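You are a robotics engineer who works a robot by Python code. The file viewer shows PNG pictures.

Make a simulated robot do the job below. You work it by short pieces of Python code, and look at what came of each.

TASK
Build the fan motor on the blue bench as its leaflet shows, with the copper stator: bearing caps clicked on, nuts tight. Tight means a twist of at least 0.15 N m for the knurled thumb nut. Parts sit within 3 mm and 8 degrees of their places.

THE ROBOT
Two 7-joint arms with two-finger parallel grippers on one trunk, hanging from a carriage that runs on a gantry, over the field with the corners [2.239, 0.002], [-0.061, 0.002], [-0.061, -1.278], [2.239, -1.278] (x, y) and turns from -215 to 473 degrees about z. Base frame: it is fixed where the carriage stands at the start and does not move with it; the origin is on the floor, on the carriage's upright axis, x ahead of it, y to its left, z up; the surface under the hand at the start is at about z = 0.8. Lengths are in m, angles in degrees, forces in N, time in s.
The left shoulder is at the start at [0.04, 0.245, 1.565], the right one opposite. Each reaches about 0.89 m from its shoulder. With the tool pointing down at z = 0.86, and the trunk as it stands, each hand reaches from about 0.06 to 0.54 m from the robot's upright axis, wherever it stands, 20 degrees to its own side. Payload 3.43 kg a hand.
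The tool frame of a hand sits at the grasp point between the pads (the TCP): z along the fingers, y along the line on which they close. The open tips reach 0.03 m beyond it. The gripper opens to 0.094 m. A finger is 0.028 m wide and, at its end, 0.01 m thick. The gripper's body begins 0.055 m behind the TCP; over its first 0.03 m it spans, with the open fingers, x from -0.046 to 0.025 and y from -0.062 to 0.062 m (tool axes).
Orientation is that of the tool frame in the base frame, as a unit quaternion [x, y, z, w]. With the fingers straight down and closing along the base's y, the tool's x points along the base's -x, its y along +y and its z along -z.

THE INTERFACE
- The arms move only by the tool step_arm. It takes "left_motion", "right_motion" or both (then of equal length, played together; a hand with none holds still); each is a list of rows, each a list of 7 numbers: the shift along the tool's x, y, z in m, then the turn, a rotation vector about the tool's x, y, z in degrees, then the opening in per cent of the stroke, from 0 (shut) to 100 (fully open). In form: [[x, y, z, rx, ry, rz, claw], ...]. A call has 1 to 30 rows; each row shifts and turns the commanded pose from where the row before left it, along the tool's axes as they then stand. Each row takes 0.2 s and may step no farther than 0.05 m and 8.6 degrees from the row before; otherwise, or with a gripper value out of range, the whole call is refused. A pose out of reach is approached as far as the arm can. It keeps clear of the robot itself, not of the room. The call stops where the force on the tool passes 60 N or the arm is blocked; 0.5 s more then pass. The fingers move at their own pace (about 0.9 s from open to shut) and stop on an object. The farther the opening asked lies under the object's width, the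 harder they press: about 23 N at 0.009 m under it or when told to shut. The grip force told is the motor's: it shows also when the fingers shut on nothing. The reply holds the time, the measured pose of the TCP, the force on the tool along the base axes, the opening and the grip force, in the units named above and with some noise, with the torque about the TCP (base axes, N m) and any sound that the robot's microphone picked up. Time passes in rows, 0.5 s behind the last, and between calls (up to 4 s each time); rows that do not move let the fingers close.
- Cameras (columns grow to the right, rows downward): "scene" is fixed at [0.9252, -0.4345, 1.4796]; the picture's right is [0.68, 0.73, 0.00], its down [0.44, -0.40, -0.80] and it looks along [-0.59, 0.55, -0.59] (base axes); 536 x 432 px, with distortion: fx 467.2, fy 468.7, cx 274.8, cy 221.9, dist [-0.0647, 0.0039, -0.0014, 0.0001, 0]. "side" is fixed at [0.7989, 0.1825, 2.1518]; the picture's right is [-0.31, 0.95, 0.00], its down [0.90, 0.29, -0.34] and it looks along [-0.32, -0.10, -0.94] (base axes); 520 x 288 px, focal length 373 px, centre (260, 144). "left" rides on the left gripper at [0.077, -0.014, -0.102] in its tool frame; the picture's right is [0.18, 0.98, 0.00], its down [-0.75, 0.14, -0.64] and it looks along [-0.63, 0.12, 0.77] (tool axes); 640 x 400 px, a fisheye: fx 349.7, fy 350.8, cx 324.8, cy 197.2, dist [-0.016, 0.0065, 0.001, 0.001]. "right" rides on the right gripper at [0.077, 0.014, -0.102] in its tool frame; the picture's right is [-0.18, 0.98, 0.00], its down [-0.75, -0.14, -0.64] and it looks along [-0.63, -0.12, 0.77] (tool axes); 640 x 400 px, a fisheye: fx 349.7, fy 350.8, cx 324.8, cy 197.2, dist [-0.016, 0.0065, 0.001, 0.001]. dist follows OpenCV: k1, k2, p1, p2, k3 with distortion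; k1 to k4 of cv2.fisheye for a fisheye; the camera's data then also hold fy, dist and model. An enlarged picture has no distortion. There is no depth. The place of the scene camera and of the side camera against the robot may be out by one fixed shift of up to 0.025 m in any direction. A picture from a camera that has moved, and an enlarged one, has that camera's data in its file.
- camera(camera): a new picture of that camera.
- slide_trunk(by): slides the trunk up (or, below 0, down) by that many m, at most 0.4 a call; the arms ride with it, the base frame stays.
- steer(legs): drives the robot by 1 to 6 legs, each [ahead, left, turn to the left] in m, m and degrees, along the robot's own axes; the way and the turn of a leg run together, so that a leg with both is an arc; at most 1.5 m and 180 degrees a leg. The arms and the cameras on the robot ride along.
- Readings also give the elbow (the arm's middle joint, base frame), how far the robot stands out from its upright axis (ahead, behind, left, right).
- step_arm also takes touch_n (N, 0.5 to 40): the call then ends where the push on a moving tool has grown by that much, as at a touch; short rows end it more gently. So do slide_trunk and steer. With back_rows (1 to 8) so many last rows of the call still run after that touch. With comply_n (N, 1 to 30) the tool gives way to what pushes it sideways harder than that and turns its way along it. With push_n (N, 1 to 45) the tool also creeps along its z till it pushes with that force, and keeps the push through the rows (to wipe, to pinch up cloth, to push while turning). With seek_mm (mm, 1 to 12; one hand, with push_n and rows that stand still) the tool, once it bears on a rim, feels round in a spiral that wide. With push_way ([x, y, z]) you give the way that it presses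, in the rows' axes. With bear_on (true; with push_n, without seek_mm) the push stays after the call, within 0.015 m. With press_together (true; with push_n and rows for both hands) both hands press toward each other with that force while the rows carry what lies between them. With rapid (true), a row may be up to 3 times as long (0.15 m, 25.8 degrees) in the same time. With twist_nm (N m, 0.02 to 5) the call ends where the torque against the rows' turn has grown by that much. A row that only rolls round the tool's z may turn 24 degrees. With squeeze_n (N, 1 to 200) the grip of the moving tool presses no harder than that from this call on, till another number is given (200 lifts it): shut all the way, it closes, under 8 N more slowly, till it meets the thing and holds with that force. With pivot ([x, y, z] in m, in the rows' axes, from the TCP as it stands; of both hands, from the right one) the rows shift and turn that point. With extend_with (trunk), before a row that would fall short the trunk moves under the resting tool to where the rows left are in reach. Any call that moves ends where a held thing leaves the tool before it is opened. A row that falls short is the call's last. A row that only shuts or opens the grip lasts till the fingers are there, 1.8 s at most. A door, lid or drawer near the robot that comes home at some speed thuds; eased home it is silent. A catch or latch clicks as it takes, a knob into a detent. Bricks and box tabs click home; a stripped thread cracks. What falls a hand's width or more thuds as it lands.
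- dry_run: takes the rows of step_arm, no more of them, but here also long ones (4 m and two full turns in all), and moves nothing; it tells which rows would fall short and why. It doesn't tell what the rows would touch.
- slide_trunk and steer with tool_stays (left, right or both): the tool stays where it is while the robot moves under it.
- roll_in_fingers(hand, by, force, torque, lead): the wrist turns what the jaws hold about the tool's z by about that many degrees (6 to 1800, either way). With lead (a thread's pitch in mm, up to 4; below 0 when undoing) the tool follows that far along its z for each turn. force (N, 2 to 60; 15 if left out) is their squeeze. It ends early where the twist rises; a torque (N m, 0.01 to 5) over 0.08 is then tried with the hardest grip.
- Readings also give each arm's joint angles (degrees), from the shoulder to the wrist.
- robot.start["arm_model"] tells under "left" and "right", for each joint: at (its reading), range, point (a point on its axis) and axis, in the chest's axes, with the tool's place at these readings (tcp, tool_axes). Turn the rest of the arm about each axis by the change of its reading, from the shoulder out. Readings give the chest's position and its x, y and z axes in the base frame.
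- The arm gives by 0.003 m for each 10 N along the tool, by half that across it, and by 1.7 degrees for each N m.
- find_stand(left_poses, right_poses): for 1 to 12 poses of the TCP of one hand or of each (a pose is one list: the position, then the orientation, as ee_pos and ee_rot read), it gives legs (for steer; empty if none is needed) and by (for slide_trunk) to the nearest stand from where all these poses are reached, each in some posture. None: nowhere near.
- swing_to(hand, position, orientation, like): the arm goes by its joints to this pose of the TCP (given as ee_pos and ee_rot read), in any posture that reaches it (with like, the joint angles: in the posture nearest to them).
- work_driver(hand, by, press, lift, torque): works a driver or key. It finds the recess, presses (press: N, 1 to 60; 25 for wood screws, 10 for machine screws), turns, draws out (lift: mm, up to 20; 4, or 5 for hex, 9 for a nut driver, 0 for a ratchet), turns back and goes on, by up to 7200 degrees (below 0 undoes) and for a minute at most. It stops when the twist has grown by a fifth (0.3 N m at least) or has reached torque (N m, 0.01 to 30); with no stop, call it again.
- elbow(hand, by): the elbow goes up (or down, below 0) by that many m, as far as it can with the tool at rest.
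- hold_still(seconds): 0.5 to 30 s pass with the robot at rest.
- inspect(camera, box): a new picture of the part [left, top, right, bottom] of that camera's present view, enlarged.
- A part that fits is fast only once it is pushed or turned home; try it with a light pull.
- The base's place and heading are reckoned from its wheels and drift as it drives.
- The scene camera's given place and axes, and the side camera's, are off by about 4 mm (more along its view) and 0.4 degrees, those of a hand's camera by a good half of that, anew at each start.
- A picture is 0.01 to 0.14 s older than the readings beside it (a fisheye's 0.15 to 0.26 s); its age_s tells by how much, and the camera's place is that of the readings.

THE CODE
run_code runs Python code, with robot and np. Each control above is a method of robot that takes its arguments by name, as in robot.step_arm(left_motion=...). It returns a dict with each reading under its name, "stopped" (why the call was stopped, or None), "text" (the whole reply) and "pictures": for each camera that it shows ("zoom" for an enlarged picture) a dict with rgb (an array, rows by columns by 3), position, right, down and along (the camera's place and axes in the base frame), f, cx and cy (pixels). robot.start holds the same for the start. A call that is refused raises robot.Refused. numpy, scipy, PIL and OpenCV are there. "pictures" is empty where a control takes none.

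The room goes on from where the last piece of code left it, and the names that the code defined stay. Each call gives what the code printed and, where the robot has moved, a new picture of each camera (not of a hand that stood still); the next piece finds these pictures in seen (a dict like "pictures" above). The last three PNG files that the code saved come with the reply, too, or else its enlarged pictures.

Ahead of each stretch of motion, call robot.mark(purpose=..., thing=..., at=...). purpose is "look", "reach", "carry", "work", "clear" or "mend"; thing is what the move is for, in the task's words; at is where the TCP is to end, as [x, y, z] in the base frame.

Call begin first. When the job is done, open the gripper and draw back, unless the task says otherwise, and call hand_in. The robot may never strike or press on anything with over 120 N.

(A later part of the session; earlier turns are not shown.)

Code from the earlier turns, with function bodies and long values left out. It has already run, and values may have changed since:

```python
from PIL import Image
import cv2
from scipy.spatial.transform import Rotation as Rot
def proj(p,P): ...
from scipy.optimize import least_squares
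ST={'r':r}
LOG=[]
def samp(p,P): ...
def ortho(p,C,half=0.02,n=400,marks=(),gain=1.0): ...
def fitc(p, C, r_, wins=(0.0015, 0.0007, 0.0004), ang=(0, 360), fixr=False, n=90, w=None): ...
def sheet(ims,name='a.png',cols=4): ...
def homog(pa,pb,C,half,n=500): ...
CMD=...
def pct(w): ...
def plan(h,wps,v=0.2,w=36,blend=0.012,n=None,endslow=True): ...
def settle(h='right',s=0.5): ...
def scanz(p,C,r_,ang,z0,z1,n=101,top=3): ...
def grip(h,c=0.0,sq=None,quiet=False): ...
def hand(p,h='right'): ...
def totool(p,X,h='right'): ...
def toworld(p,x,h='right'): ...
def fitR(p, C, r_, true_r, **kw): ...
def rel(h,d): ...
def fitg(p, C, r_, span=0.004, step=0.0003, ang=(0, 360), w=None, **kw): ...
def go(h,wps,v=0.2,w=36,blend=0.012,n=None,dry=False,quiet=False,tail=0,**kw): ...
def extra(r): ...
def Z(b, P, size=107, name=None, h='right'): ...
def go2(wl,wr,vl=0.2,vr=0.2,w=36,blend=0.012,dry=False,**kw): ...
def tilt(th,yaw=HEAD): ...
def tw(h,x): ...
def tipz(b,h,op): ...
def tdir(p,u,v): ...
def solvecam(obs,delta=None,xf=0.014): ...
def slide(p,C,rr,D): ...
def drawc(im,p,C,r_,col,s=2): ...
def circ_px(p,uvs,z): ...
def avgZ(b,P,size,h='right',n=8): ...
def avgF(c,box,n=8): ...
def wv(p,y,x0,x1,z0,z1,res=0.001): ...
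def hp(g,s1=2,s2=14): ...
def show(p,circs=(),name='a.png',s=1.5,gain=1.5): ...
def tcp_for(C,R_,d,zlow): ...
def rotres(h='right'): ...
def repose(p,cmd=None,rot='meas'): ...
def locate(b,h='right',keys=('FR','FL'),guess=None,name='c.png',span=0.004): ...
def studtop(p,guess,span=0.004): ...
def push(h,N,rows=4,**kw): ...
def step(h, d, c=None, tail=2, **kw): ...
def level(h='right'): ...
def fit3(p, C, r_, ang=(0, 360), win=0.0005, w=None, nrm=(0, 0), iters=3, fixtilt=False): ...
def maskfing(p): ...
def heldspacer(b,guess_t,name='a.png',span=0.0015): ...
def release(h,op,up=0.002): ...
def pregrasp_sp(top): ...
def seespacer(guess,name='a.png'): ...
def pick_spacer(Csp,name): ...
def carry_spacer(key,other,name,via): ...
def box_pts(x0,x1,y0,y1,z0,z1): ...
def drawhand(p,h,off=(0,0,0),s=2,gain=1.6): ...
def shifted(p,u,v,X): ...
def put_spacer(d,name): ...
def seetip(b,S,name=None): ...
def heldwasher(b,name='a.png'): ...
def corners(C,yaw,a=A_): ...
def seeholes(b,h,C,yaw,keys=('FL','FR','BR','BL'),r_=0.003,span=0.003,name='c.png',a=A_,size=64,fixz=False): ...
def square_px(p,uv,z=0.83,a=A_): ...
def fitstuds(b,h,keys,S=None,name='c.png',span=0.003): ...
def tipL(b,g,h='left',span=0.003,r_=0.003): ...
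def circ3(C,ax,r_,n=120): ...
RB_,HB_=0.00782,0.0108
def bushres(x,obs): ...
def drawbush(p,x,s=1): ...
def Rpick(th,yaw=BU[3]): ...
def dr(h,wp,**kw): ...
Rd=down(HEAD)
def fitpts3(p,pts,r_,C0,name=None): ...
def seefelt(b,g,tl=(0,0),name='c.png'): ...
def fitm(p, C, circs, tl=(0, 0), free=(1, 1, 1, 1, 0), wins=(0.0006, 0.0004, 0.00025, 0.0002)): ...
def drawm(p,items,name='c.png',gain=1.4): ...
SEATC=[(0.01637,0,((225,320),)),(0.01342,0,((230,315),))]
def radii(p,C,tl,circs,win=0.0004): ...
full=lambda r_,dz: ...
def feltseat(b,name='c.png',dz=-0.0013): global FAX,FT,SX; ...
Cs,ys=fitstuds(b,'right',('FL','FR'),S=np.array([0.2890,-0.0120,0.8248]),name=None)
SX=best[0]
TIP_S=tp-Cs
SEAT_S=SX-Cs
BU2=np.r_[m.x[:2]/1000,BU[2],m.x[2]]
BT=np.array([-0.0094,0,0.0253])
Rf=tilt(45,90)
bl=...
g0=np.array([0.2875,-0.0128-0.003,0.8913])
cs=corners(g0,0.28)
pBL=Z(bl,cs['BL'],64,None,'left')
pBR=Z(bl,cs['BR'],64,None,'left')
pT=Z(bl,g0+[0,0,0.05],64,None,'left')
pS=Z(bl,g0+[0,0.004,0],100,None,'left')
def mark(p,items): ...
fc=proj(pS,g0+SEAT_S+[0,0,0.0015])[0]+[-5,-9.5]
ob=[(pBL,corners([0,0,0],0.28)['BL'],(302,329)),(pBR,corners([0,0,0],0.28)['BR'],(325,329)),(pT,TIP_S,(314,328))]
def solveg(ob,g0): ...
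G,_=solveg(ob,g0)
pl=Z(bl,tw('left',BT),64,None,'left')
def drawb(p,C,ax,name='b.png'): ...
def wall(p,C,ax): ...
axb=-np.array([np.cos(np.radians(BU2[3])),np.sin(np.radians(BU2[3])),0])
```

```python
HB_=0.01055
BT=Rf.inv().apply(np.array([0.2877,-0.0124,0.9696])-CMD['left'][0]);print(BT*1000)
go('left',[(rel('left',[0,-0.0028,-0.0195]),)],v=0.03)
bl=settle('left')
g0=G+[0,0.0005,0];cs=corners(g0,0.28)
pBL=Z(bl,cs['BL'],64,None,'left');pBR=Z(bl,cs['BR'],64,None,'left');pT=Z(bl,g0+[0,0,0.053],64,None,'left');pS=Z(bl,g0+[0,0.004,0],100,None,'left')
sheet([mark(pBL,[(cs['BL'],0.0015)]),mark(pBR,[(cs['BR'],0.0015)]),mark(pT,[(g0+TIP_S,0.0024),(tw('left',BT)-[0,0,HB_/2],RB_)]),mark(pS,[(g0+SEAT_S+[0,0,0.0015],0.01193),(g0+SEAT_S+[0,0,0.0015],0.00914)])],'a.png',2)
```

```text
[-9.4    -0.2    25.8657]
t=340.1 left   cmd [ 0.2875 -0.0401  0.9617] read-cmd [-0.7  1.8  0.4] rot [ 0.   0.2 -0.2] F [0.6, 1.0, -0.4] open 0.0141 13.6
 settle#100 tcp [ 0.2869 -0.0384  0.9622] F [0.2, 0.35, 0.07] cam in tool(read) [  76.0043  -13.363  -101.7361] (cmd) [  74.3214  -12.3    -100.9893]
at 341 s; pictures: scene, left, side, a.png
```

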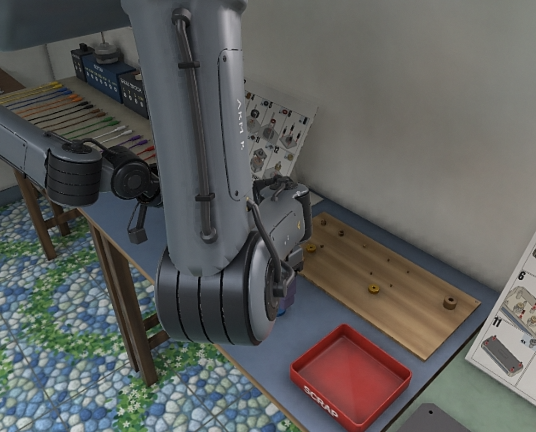

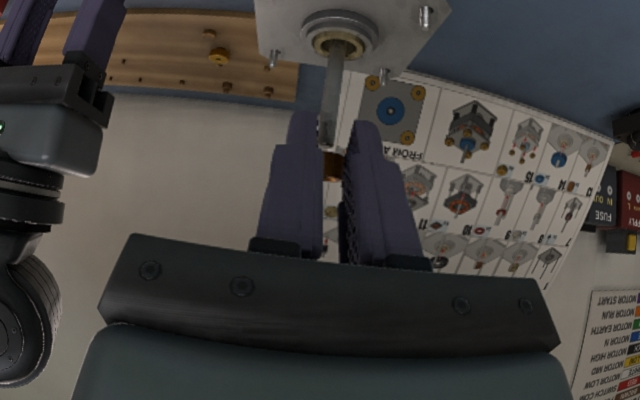

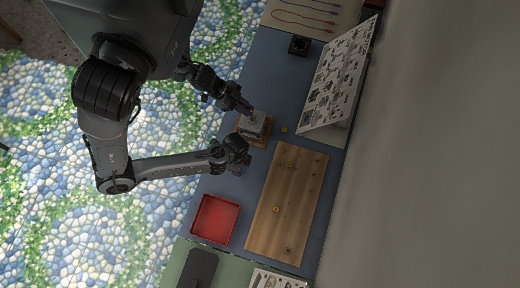

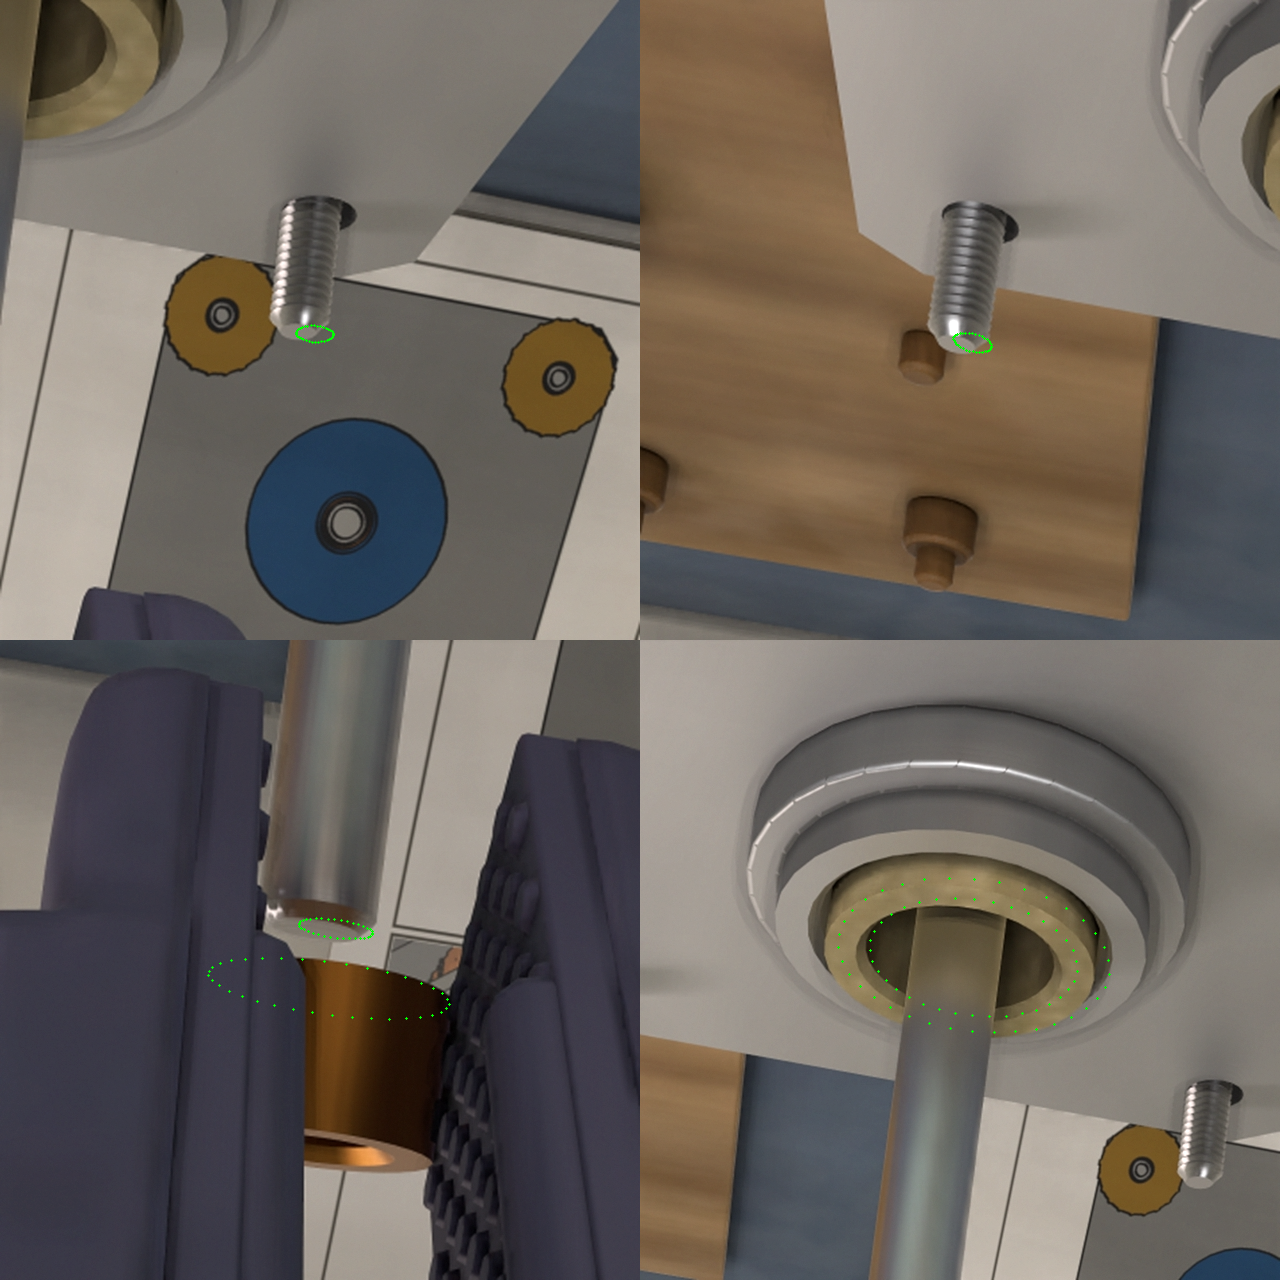

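```python
fc=proj(pS,g0+SEAT_S+[0,0,0.0015])[0]+[-16,3]
ob=[(pBL,corners([0,0,0],0.28)['BL'],(299,333)),(pBR,corners([0,0,0],0.28)['BR'],(317,343)),(pT,TIP_S,(318,289))]
print(solveg(ob,g0));print(solveg(ob[:2],g0));print(solveg(ob+[(pS,SEAT_S+[0,0,0.0015],fc)],g0))
G,_=solveg(ob+[(pS,SEAT_S+[0,0,0.0015],fc)],g0)
print('tip - bush bottom',(G+TIP_S-(tw('left',BT)-[0,0,HB_/2]))*1000)
pFL=Z(bl,corners(G,0.28)['FL'],64,None,'left');Image.fromarray(mark(pFL,[(corners(G,0.28)['FL'],0.0015)])).save('a.png')
```

```text
(array([ 0.2895, -0.0157,  0.8908]), array([ 0.06,  0.06,  0.03, -0.02, -0.07, -0.03]))
(array([ 0.2895, -0.0156,  0.8907]), array([-0.01,  0.04,  0.01, -0.04]))
(array([ 0.2895, -0.0154,  0.8907]), array([-0.05,  0.12,  0.03,  0.06, -0.13, -0.03,  0.15, -0.12]))
tip - bush bottom [ 1.2524  0.3658 -3.922 ]
at 341 s; pictures: a.png
```

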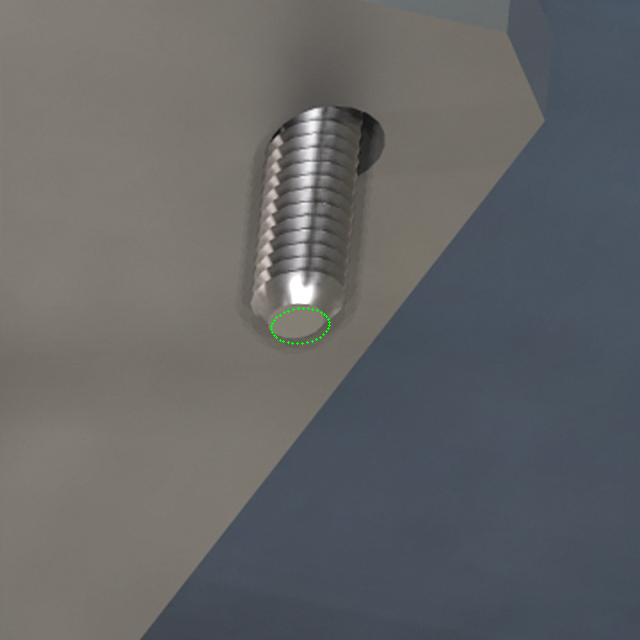

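```python
p0=CMD['left'][0].copy();zb=tw('left',BT)[2]
go('left',[(p0+[0.0011,0.0001,-0.0015],),(p0+[0.0011,-0.0005,0.9135-zb],)],v=0.015,blend=0.0005,touch_n=3,tail=2)
bl=settle('left');pS=Z(bl,tw('left',BT)-[0,0,0.008],130,'a.png','left');print('bush centre',tw('left',BT))
```

```text
t=344.2 left   cmd [ 0.2886 -0.0406  0.9251] read-cmd [0.6 1.3 1. ] rot [-0.1  0.1 -0.2] F [-0.4, 0.2, -0.9] open 0.0141 13.8
 settle#101 tcp [ 0.2892 -0.0393  0.9261] F [0.17, 0.34, -0.56] cam in tool(read) [  75.7328  -14.0182 -102.4622] (cmd) [  74.3214  -14.     -102.1206]
bush centre [ 0.2888 -0.0157  0.9135]
at 345 s; pictures: scene, left, side, a.png
```

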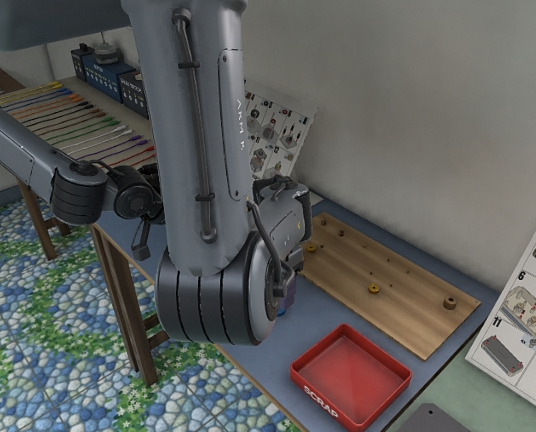

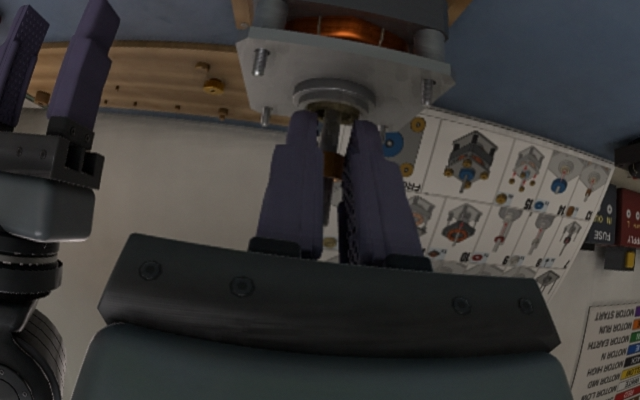

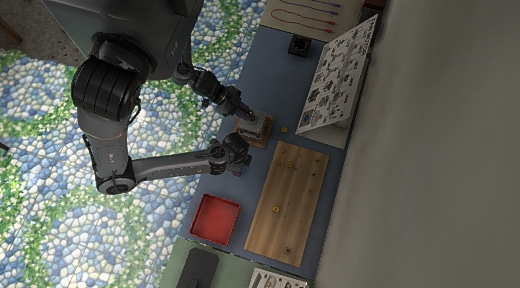

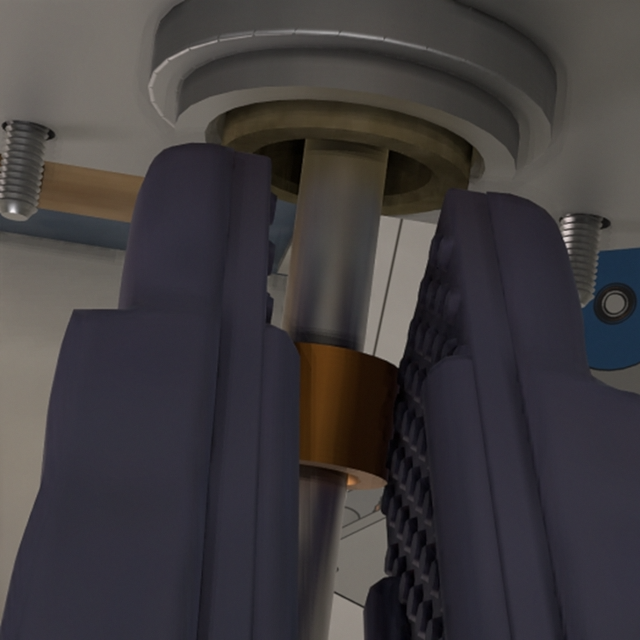

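```python
robot.mark(purpose='clear',thing='bronze bush',at=[float(v) for v in CMD['left'][0]])
grip('left',pct(0.032),quiet=True);extra(ST['r'])
bl=settle('left');pS=Z(bl,G+[0,0,0.004],100,None,'left');show(pS,name='a.png',s=1.5,gain=2)
```

```text
settle#102 tcp [ 0.2892 -0.0393  0.9261] F [-0.09, -0.07, 0.24] cam in tool(read) [  75.7328  -14.0182 -102.4622] (cmd) [  74.3214  -14.     -102.1206]
at 346 s; pictures: scene, left, side, a.png
```

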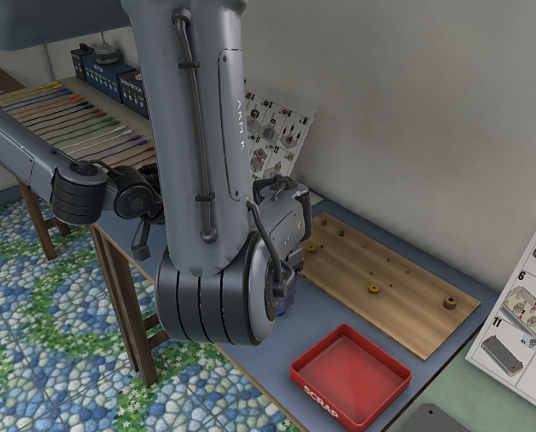

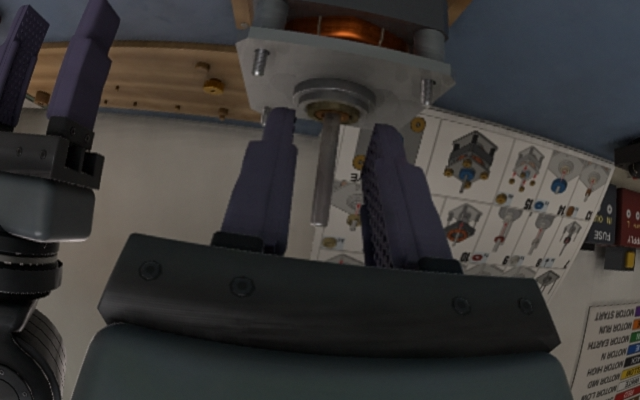

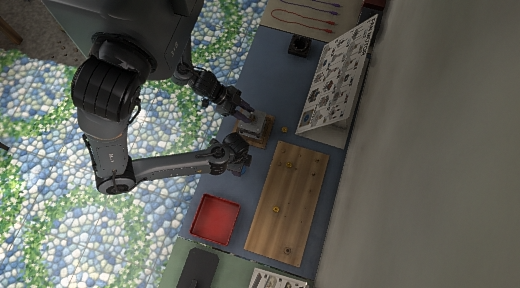

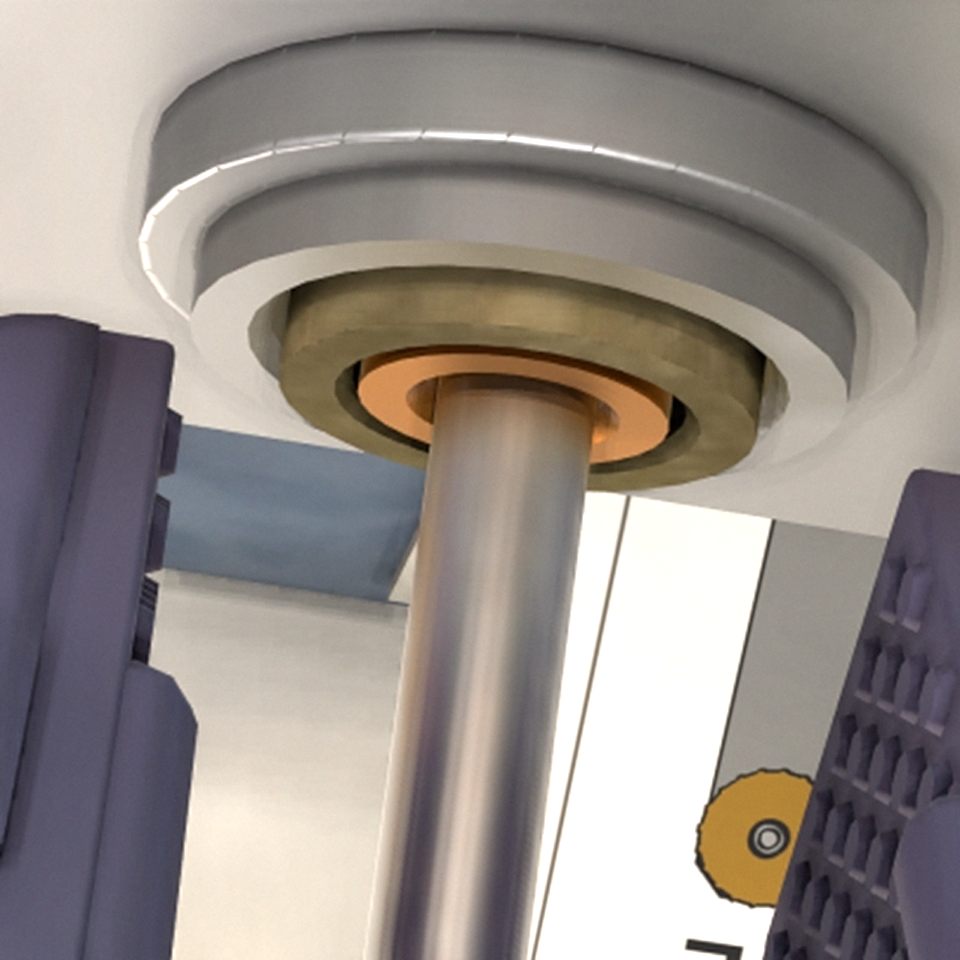

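```python
b=settle('right');pcap=Z(b,[0.461,-0.004,0.808],110,None,'right')
c,rr,e,sh=fitg(pcap,[0.461,-0.003,0.808],0.0194,span=0.004);print(c,rr*2000,e,sh)
c2,rr2,e,sh=fitc(pcap,c,0.0056,wins=(0.0004,0.0002));print(c2,rr2*2000,e,sh)
CAP=c.copy()
radii(pcap,c,(0,0),[(rr,-0.008,[(u,u+20) for u in range(230,310,20)]),(0.0048,-0.0008,[(u,u+30) for u in range(30,150,30)])],win=0.0008)
sheet([ortho(pcap,c,0.025,600,[(c,rr),(c2,rr2)],gain=1.5)],'a.png',1)
```

```text
 settle#103 tcp [ 0.4605 -0.0046  0.8633] F [0.08, 0.51, 0.48] cam in tool(read) [  78.7521   14.8169 -101.8468] (cmd) [ 80.41    15.4257 -99.3   ]
[ 0.4628 -0.0028  0.808 ] 39.207138430165074 0.023960447134567173 0.9666666666666667
[ 0.4628 -0.0028  0.808 ] 11.638362216340019 0.012970437987416036 1.0
   r 0.019603569215082536 -0.008 [(230, 250, 0.02), (250, 270, 0.03), (270, 290, 0.02), (290, 310, 0.03)]
   r 0.0048 -0.0008 [(30, 60, 0.16), (60, 90, 0.18), (90, 120, 0.18), (120, 150, 0.18)]
at 347 s; pictures: scene, side, a.png
```

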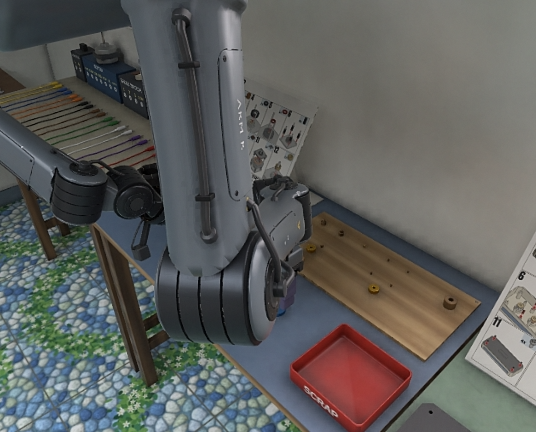

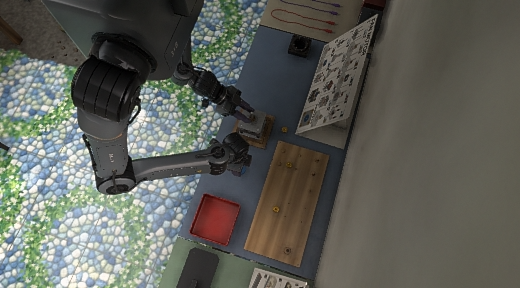

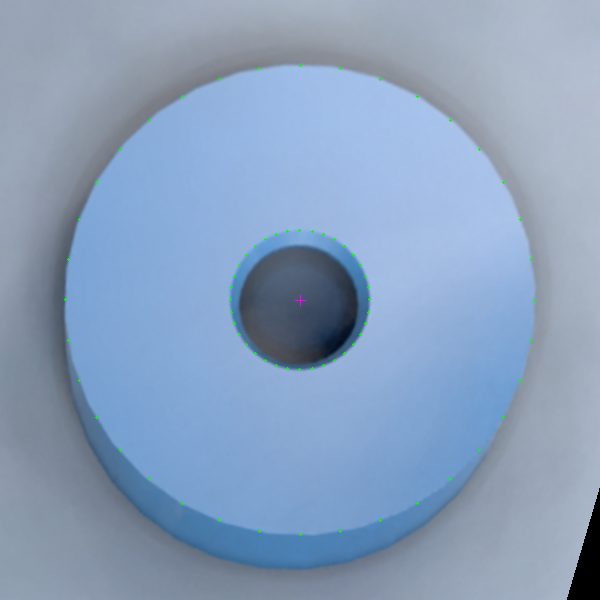

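```python
CAP=slide(pcap,c,rr,38.8);print(CAP)
robot.mark(purpose='reach',thing='blue bearing cap',at=[float(CAP[0]),float(CAP[1]),float(CAP[2]+0.024)])
pL=CMD['left'][0].copy()
wpL=[(pL+[0,-0.04,0.018],Rf,pct(0.034)),(np.array([0.21,-0.08,0.94]),Rf,pct(0.034)),(np.array([0.14,-0.04,0.925]),tilt(40,75),pct(0.034))]
wpR=[(CAP+[0,0,0.0243],Rd,pct(0.048))]
go2(wpL,wpR,vl=0.16,vr=0.05,dry=True,blend=0.008)
go2(wpL,wpR,vl=0.16,vr=0.05,blend=0.008)
r=grip('right',0,200)
b=settle('right');p=Z(b,CAP,130,None,'right');maskfing(p)
CAPC=[(0.0194,0,((45,135),(225,315))),(0.00576,0,((0,360),)),(0.0194,-0.008,((235,305),))]
C3,t3,e,sh=fitm(p,CAP,CAPC,free=(1,1,1,1,1),wins=(0.0012,0.0006,0.0003,0.0002));CT=CMD['right'][1].inv().apply(C3-CMD['right'][0]);print(CT*1000,t3,e,sh);drawm(p,[(C3,t3,CAPC)],'a.png')
```

```text
[ 0.4626 -0.0037  0.8097]
9 every row is in reach
t=348.7 left cmd [ 0.14  -0.04   0.925] read-cmd [-0.4  1.5  0.9] rot [-0.4  0.1 -0.6] F [0.8, -0.1, 0.2] open 0.0339 q [-20.2, 47.5, -65.3, 112.7, 40.2, -30.4, 26.4]
t=348.7 right cmd [ 0.4626 -0.0037  0.834 ] read-cmd [ 0.5 -0.6 -2.7] rot [ 0.6 -0.2  0.2] F [-0.5, 0.7, 0.6] open 0.0485 q [-13.4, 21.0, -35.2, 92.3, -21.5, -67.4, 59.3]
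t=349.7 stopped=None
 right pos [0.4631, -0.0042, 0.8313] rot [0.713, -0.701, -0.002, -0.005] F [-0.9, -0.3, -0.3] T [-0.01, -0.02, 0.03] open 0.0381 grip 22.9 q [-13.4, 21.0, -35.2, 92.3, -21.5, -67.4, 59.3]
 > right joints allow a turn about the tool's z of: [140.0, -340.0]
 settle#104 tcp [ 0.4631 -0.0042  0.8314] F [-0.45, -0.07, -0.14] cam in tool(read) [  79.2377   15.7257 -101.7555] (cmd) [ 80.8574  15.3282 -98.3363]
[-0.6272 -0.0918 23.145 ] [ 0.0916 -0.3238] 0.016505362753751508 0.980327868852459
at 350 s; pictures: scene, right, left, side, a.png
```

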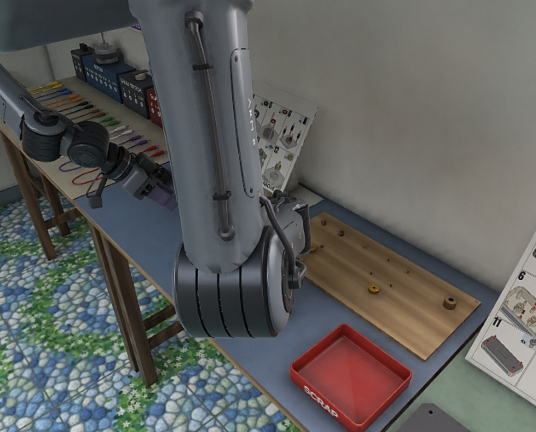

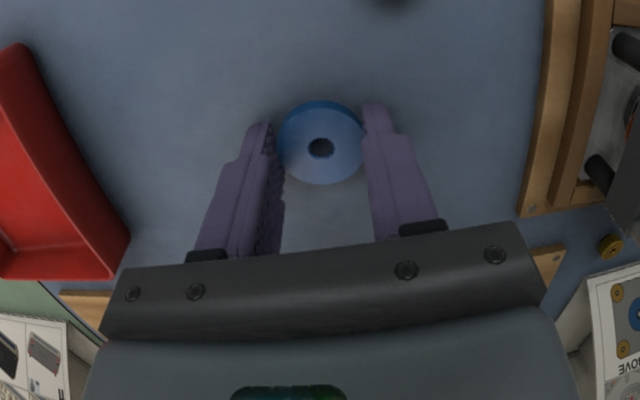

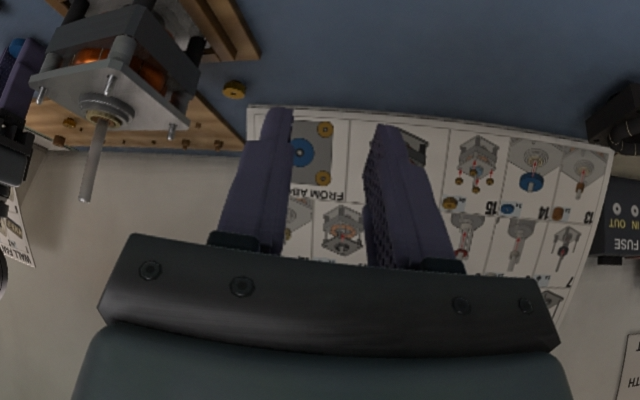

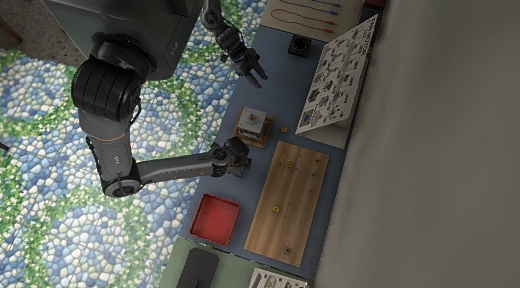

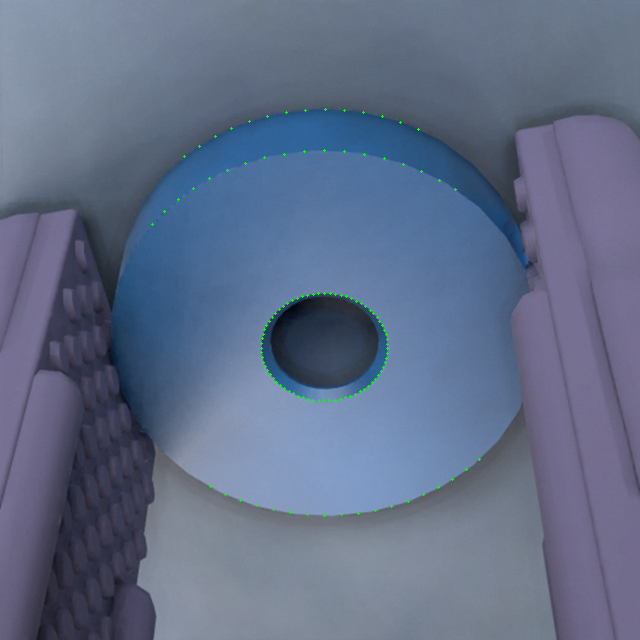

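```python
CAX=CMD['right'][1].inv().apply(Rot.from_rotvec([t3[0],t3[1],0],degrees=True).apply([0,0,1.]))
robot.mark(purpose='carry',thing='blue bearing cap',at=[0.289,-0.013,0.92])
wp=[(CMD['right'][0]+[-0.003,0,0.04],Rd,0),(np.array([0.35,-0.011,0.982]),Rd,0),(np.array([0.2885,-0.0125,0.984]),Rd,0)]
t=dr('right',wp,v=0.18)
go('right',wp,v=0.18)
def capseat(b,name='c.png',seat=True):
    global CT,CAX,SX,Cs
    Cs,ys=fitstuds(b,'right',('FL','FR'),S=np.array([0.2885,-0.0118,0.8248]),name=None,span=0.004)
    p=Z(b,tw('right',CT)+[0,-0.003,-0.004],140,None,'right');maskfing(p)
    ax=CMD['right'][1].apply(CAX);tl=(-np.degrees(ax[1]),np.degrees(ax[0]))
    C3,t3,e,sh=fitm(p,tw('right',CT),[(0.0194,0,((45,65),(115,135),(225,315))),(0.00576,0,((150,390),)),(0.0194,-0.008,((235,305),))],tl,free=(1,1,1,1,1),wins=(0.0005,0.0003,0.0002));print(' cap',CMD['right'][1].inv().apply(C3-CMD['right'][0])*1000,t3,round(e,3),round(sh,2))
    ax=Rot.from_rotvec([t3[0],t3[1],0],degrees=True).apply([0,0,1.])
    SX=Cs+SEAT_S;it=[(C3,t3,CAPC),(SX,(0,0),SEATC)]
    if seat:
        p2=Z(b,SX+[0,-0.006,0],100,None,'right');maskfing(p2)
        z=fitm(p2,SX,SEATC,free=(1,1,0,0,0));SX=z[0];print(' seat-studs',(SX-Cs)*1000,z[2:]);drawm(p2,[(SX,(0,0),SEATC)],'b.png')
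    print(' seat - cap bottom',((SX-(C3-ax*0.008))*1000).round(2))
    drawm(p,it,name);return SX-(C3-ax*0.008)
b=settle('right');show(b,name='a.png',s=2);d=capseat(b)
```

```text
10 every row is in reach
t=352.7 right   cmd [ 0.2885 -0.0125  0.984 ] read-cmd [ 0.4 -4.  -3.4] rot [ 0.5 -0.3  0.2] F [0.1, -0.2, -0.6] open 0.0381 23.6
 settle#105 tcp [ 0.2889 -0.0166  0.9807] F [0.16, 0.12, 0.35] cam in tool(read) [  79.7284   16.3345 -101.663 ] (cmd) [ 84.902  16.083 -97.5  ]
   FL [ 0.257  -0.0406  0.8929] 2.96 0.028 0.96
   FR [ 0.3232 -0.0404  0.8929] 2.97 0.011 1.0
 studs square [ 0.2898 -0.0083  0.8948] yaw 0.18 res 0.22
 cap [-0.5851 -0.1071 23.1231] [-0.0292 -0.2228] 0.024 0.89
 seat-studs [-0.163  -0.5446 -1.7961] (0.028769092209449815, 1.0)
 seat - cap bottom [  1.02   3.08 -59.9 ]
at 353 s; pictures: scene, right, side, a.png, b.png, c.png
```

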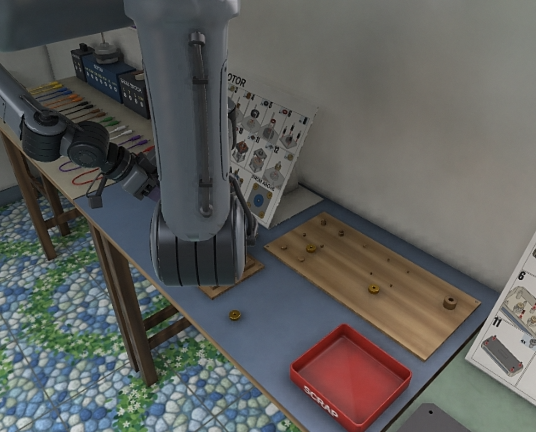

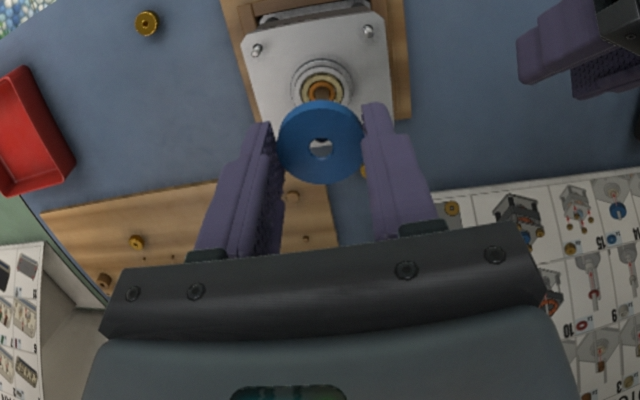

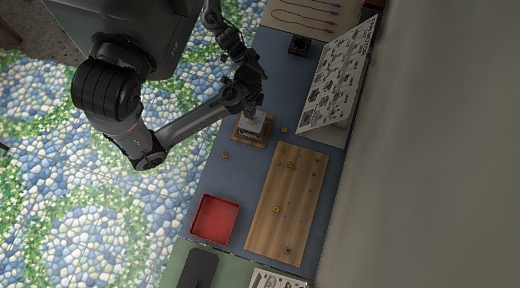

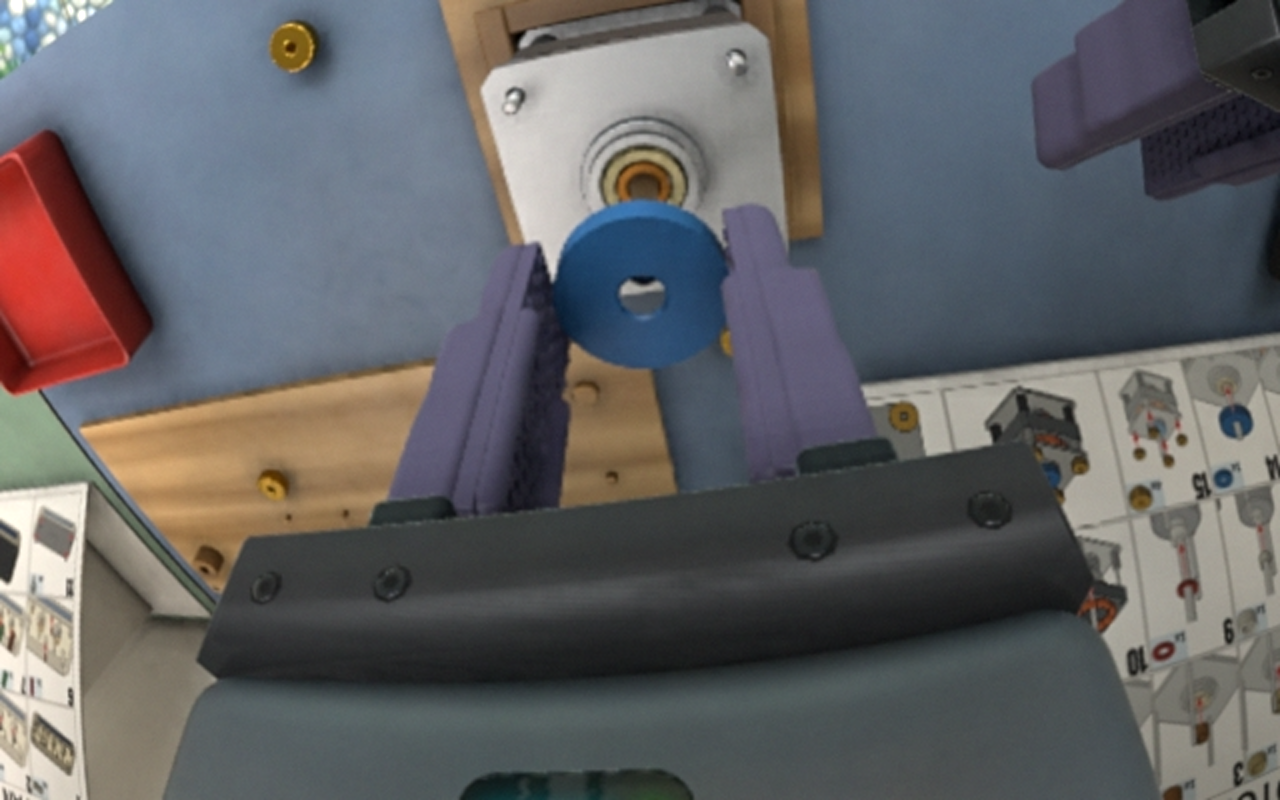

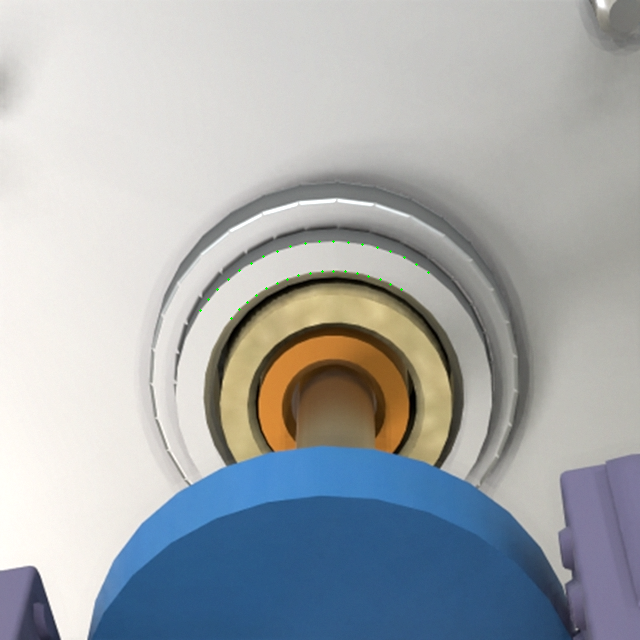

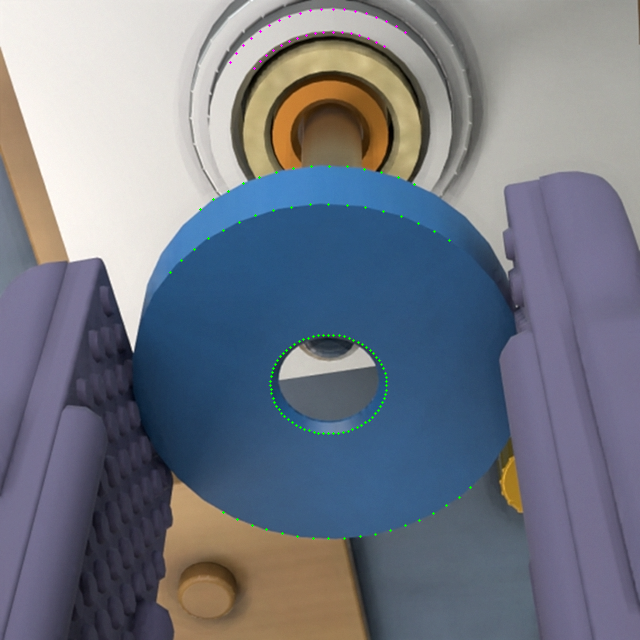

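```python
SEAT_S=np.array([-0.0003,-0.0005,-0.0018])
go('right',[(np.array([0.2893,-0.0106,0.971]),Rd,0)],v=0.03)
b=settle('right');d=capseat(b)
```

```text
t=354.3 right   cmd [ 0.2893 -0.0106  0.971 ] read-cmd [-1.4 -2.1 -3. ] rot [ 0.6 -0.2  0.2] F [-0.2, -0.3, -0.3] open 0.0381 22.9
 settle#106 tcp [ 0.288  -0.0127  0.9681] F [-0.15, 0.03, 0.17] cam in tool(read) [  79.0362   15.5201 -102.2527] (cmd) [ 82.1907  16.9485 -98.5   ]
   FL [ 0.2573 -0.0424  0.8929] 2.95 0.014 0.98
   FR [ 0.3232 -0.0422  0.8929] 2.97 0.013 1.0
 studs square [ 0.29   -0.0099  0.894 ] yaw 0.20 res 0.14
 cap [-0.607  -0.1131 23.1646] [ 0.0278 -0.2345] 0.023 0.92
 seat-studs [-0.1739 -0.5259 -1.8   ] (0.026497134594648253, 0.978021978021978)
 seat - cap bottom [  0.42  -0.41 -47.67]
at 355 s; pictures: scene, right, side, b.png, c.png
```

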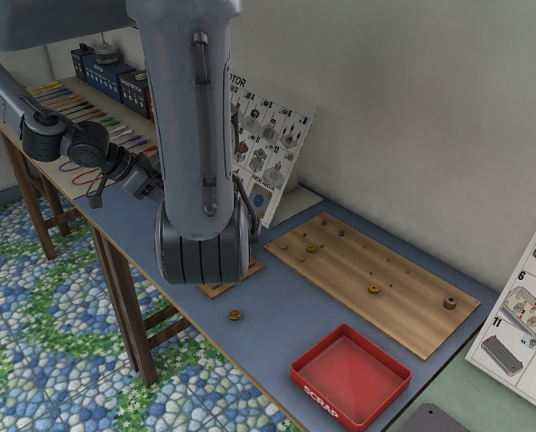

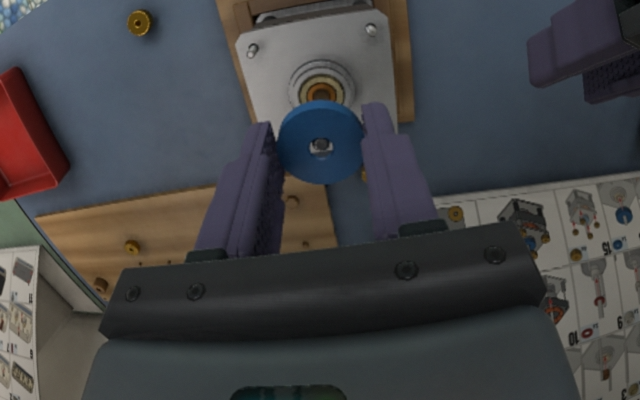

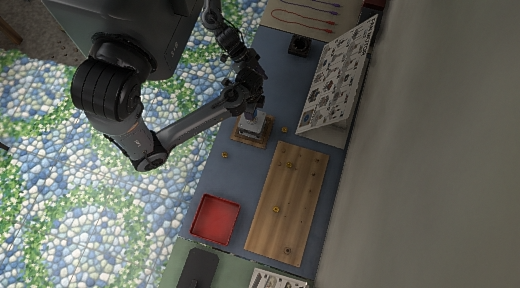

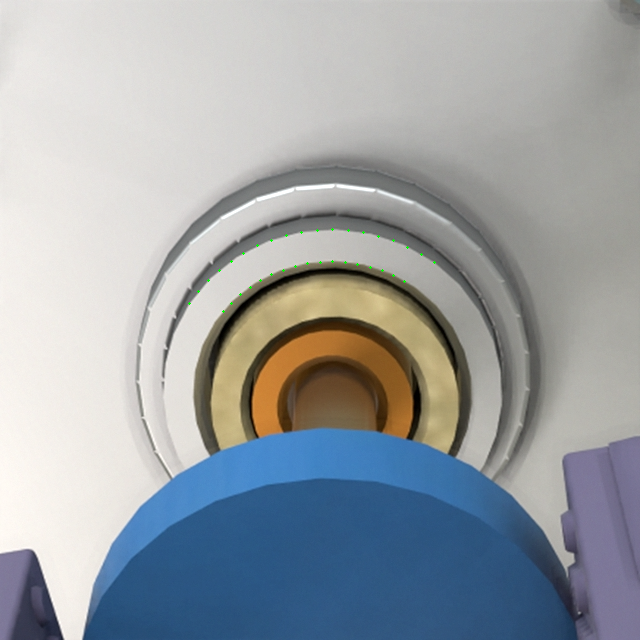

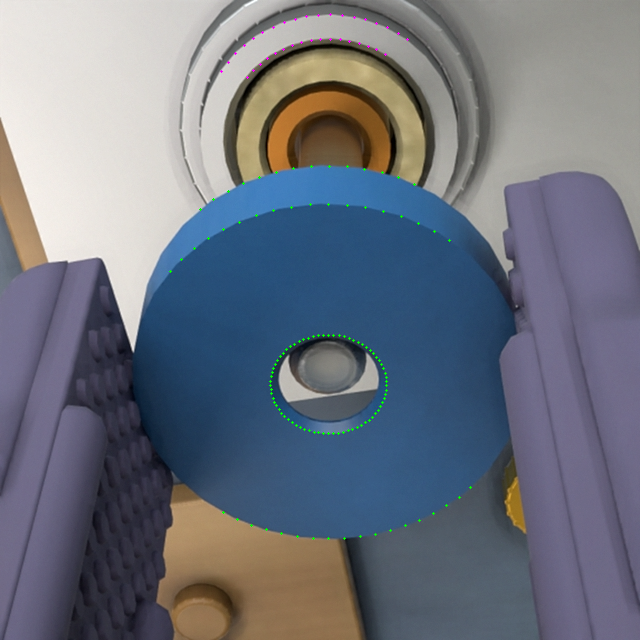

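```python
SEAT_S=np.array([-0.00017,-0.00045,-0.0018])
go('right',[(np.array([0.2893,-0.0116,0.9265]),Rd,0)],v=0.025,touch_n=3,tail=2)
b=settle('right');d=capseat(b,seat=False)
bl=settle('left');pS=Z(bl,np.array([0.2885,-0.014,0.895]),110,None,'left');show(pS,name='a.png',s=1.3,gain=1.8)
```

```text
t=357.6 right   cmd [ 0.2893 -0.0116  0.9265] read-cmd [-1.5 -1.1 -3.1] rot [ 0.6 -0.2  0.2] F [0.3, -0.6, 0.7] open 0.0381 22.7
 settle#107 tcp [ 0.2877 -0.0127  0.9235] F [0.11, -0.18, -0.22] cam in tool(read) [  78.0749   13.7069 -101.4353] (cmd) [ 80.21    15.4232 -97.6   ]
   FL [ 0.2566 -0.0443  0.8929] 2.94 0.013 0.96
   FR [ 0.3227 -0.0442  0.8929] 2.98 0.008 1.0
 studs square [ 0.2894 -0.012   0.8942] yaw 0.14 res 0.16
 cap [-0.6572 -0.1208 23.2745] [ 0.0567 -0.312 ] 0.02 1.0
 seat - cap bottom [-0.25 -1.5  -2.85]
 settle#108 tcp [ 0.1396 -0.0385  0.9258] F [0.25, -0.3, 0.29] cam in tool(read) [  76.0244  -14.3738 -101.9342] (cmd) [  73.937   -12.3919 -102.247 ]
at 359 s; pictures: scene, right, side, c.png, a.png
```

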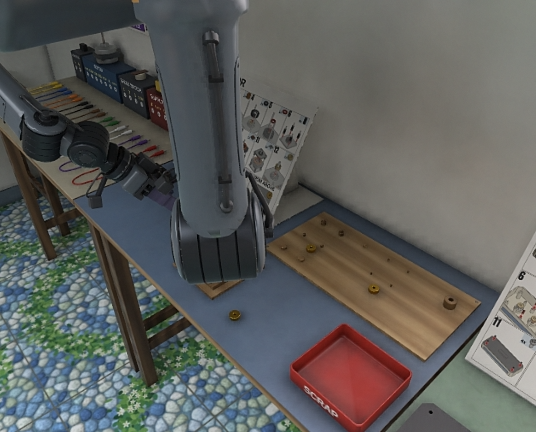

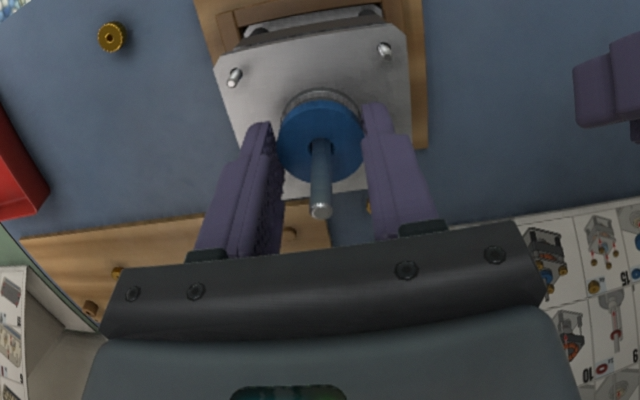

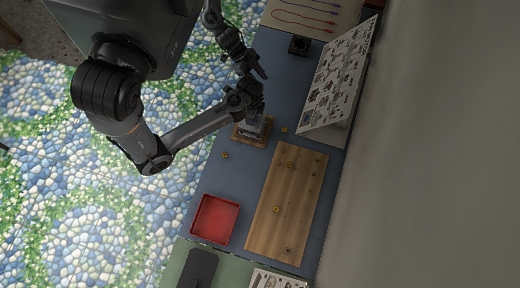

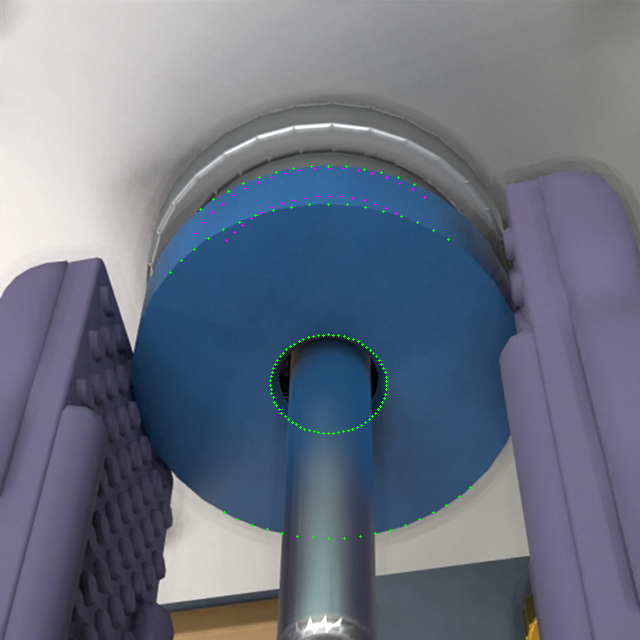

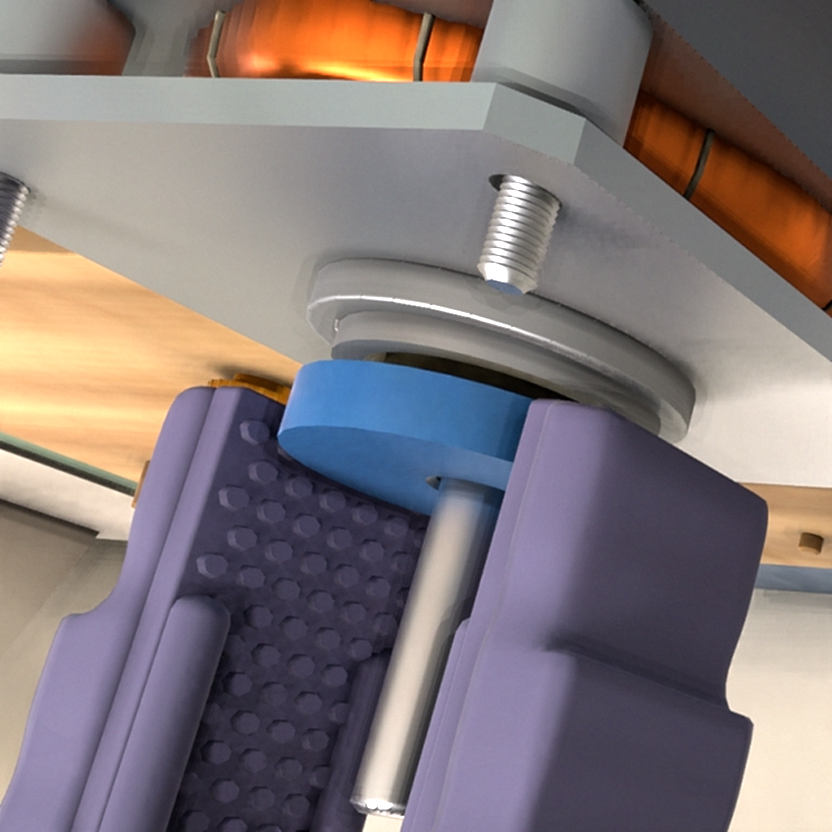

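```python
go('right',[(rel('right',[-0.0001,-0.0012,-0.0012]),)],v=0.008)
b=settle('right');d=capseat(b,seat=False)
```

```text
t=359.4 right   cmd [ 0.2892 -0.0128  0.9253] read-cmd [-1.  -2.2 -3.2] rot [ 0.5 -0.3  0.2] F [0.2, -0.8, 0.3] open 0.0381 23.7
 settle#109 tcp [ 0.2882 -0.0148  0.9222] F [0.08, 0.11, -0.17] cam in tool(read) [  77.6383   15.0943 -102.7371] (cmd) [ 80.6998  16.2295 -98.8   ]
   FL [ 0.2565 -0.0438  0.8929] 2.96 0.013 0.96
   FR [ 0.3226 -0.0436  0.8929] 2.97 0.009 1.0
 studs square [ 0.2893 -0.0114  0.8941] yaw 0.15 res 0.15
 cap [-0.5625 -0.091  23.1123] [-0.113  -0.1778] 0.025 0.9
 seat - cap bottom [-0.14  0.35 -1.89]
at 360 s; pictures: scene, side, c.png
```

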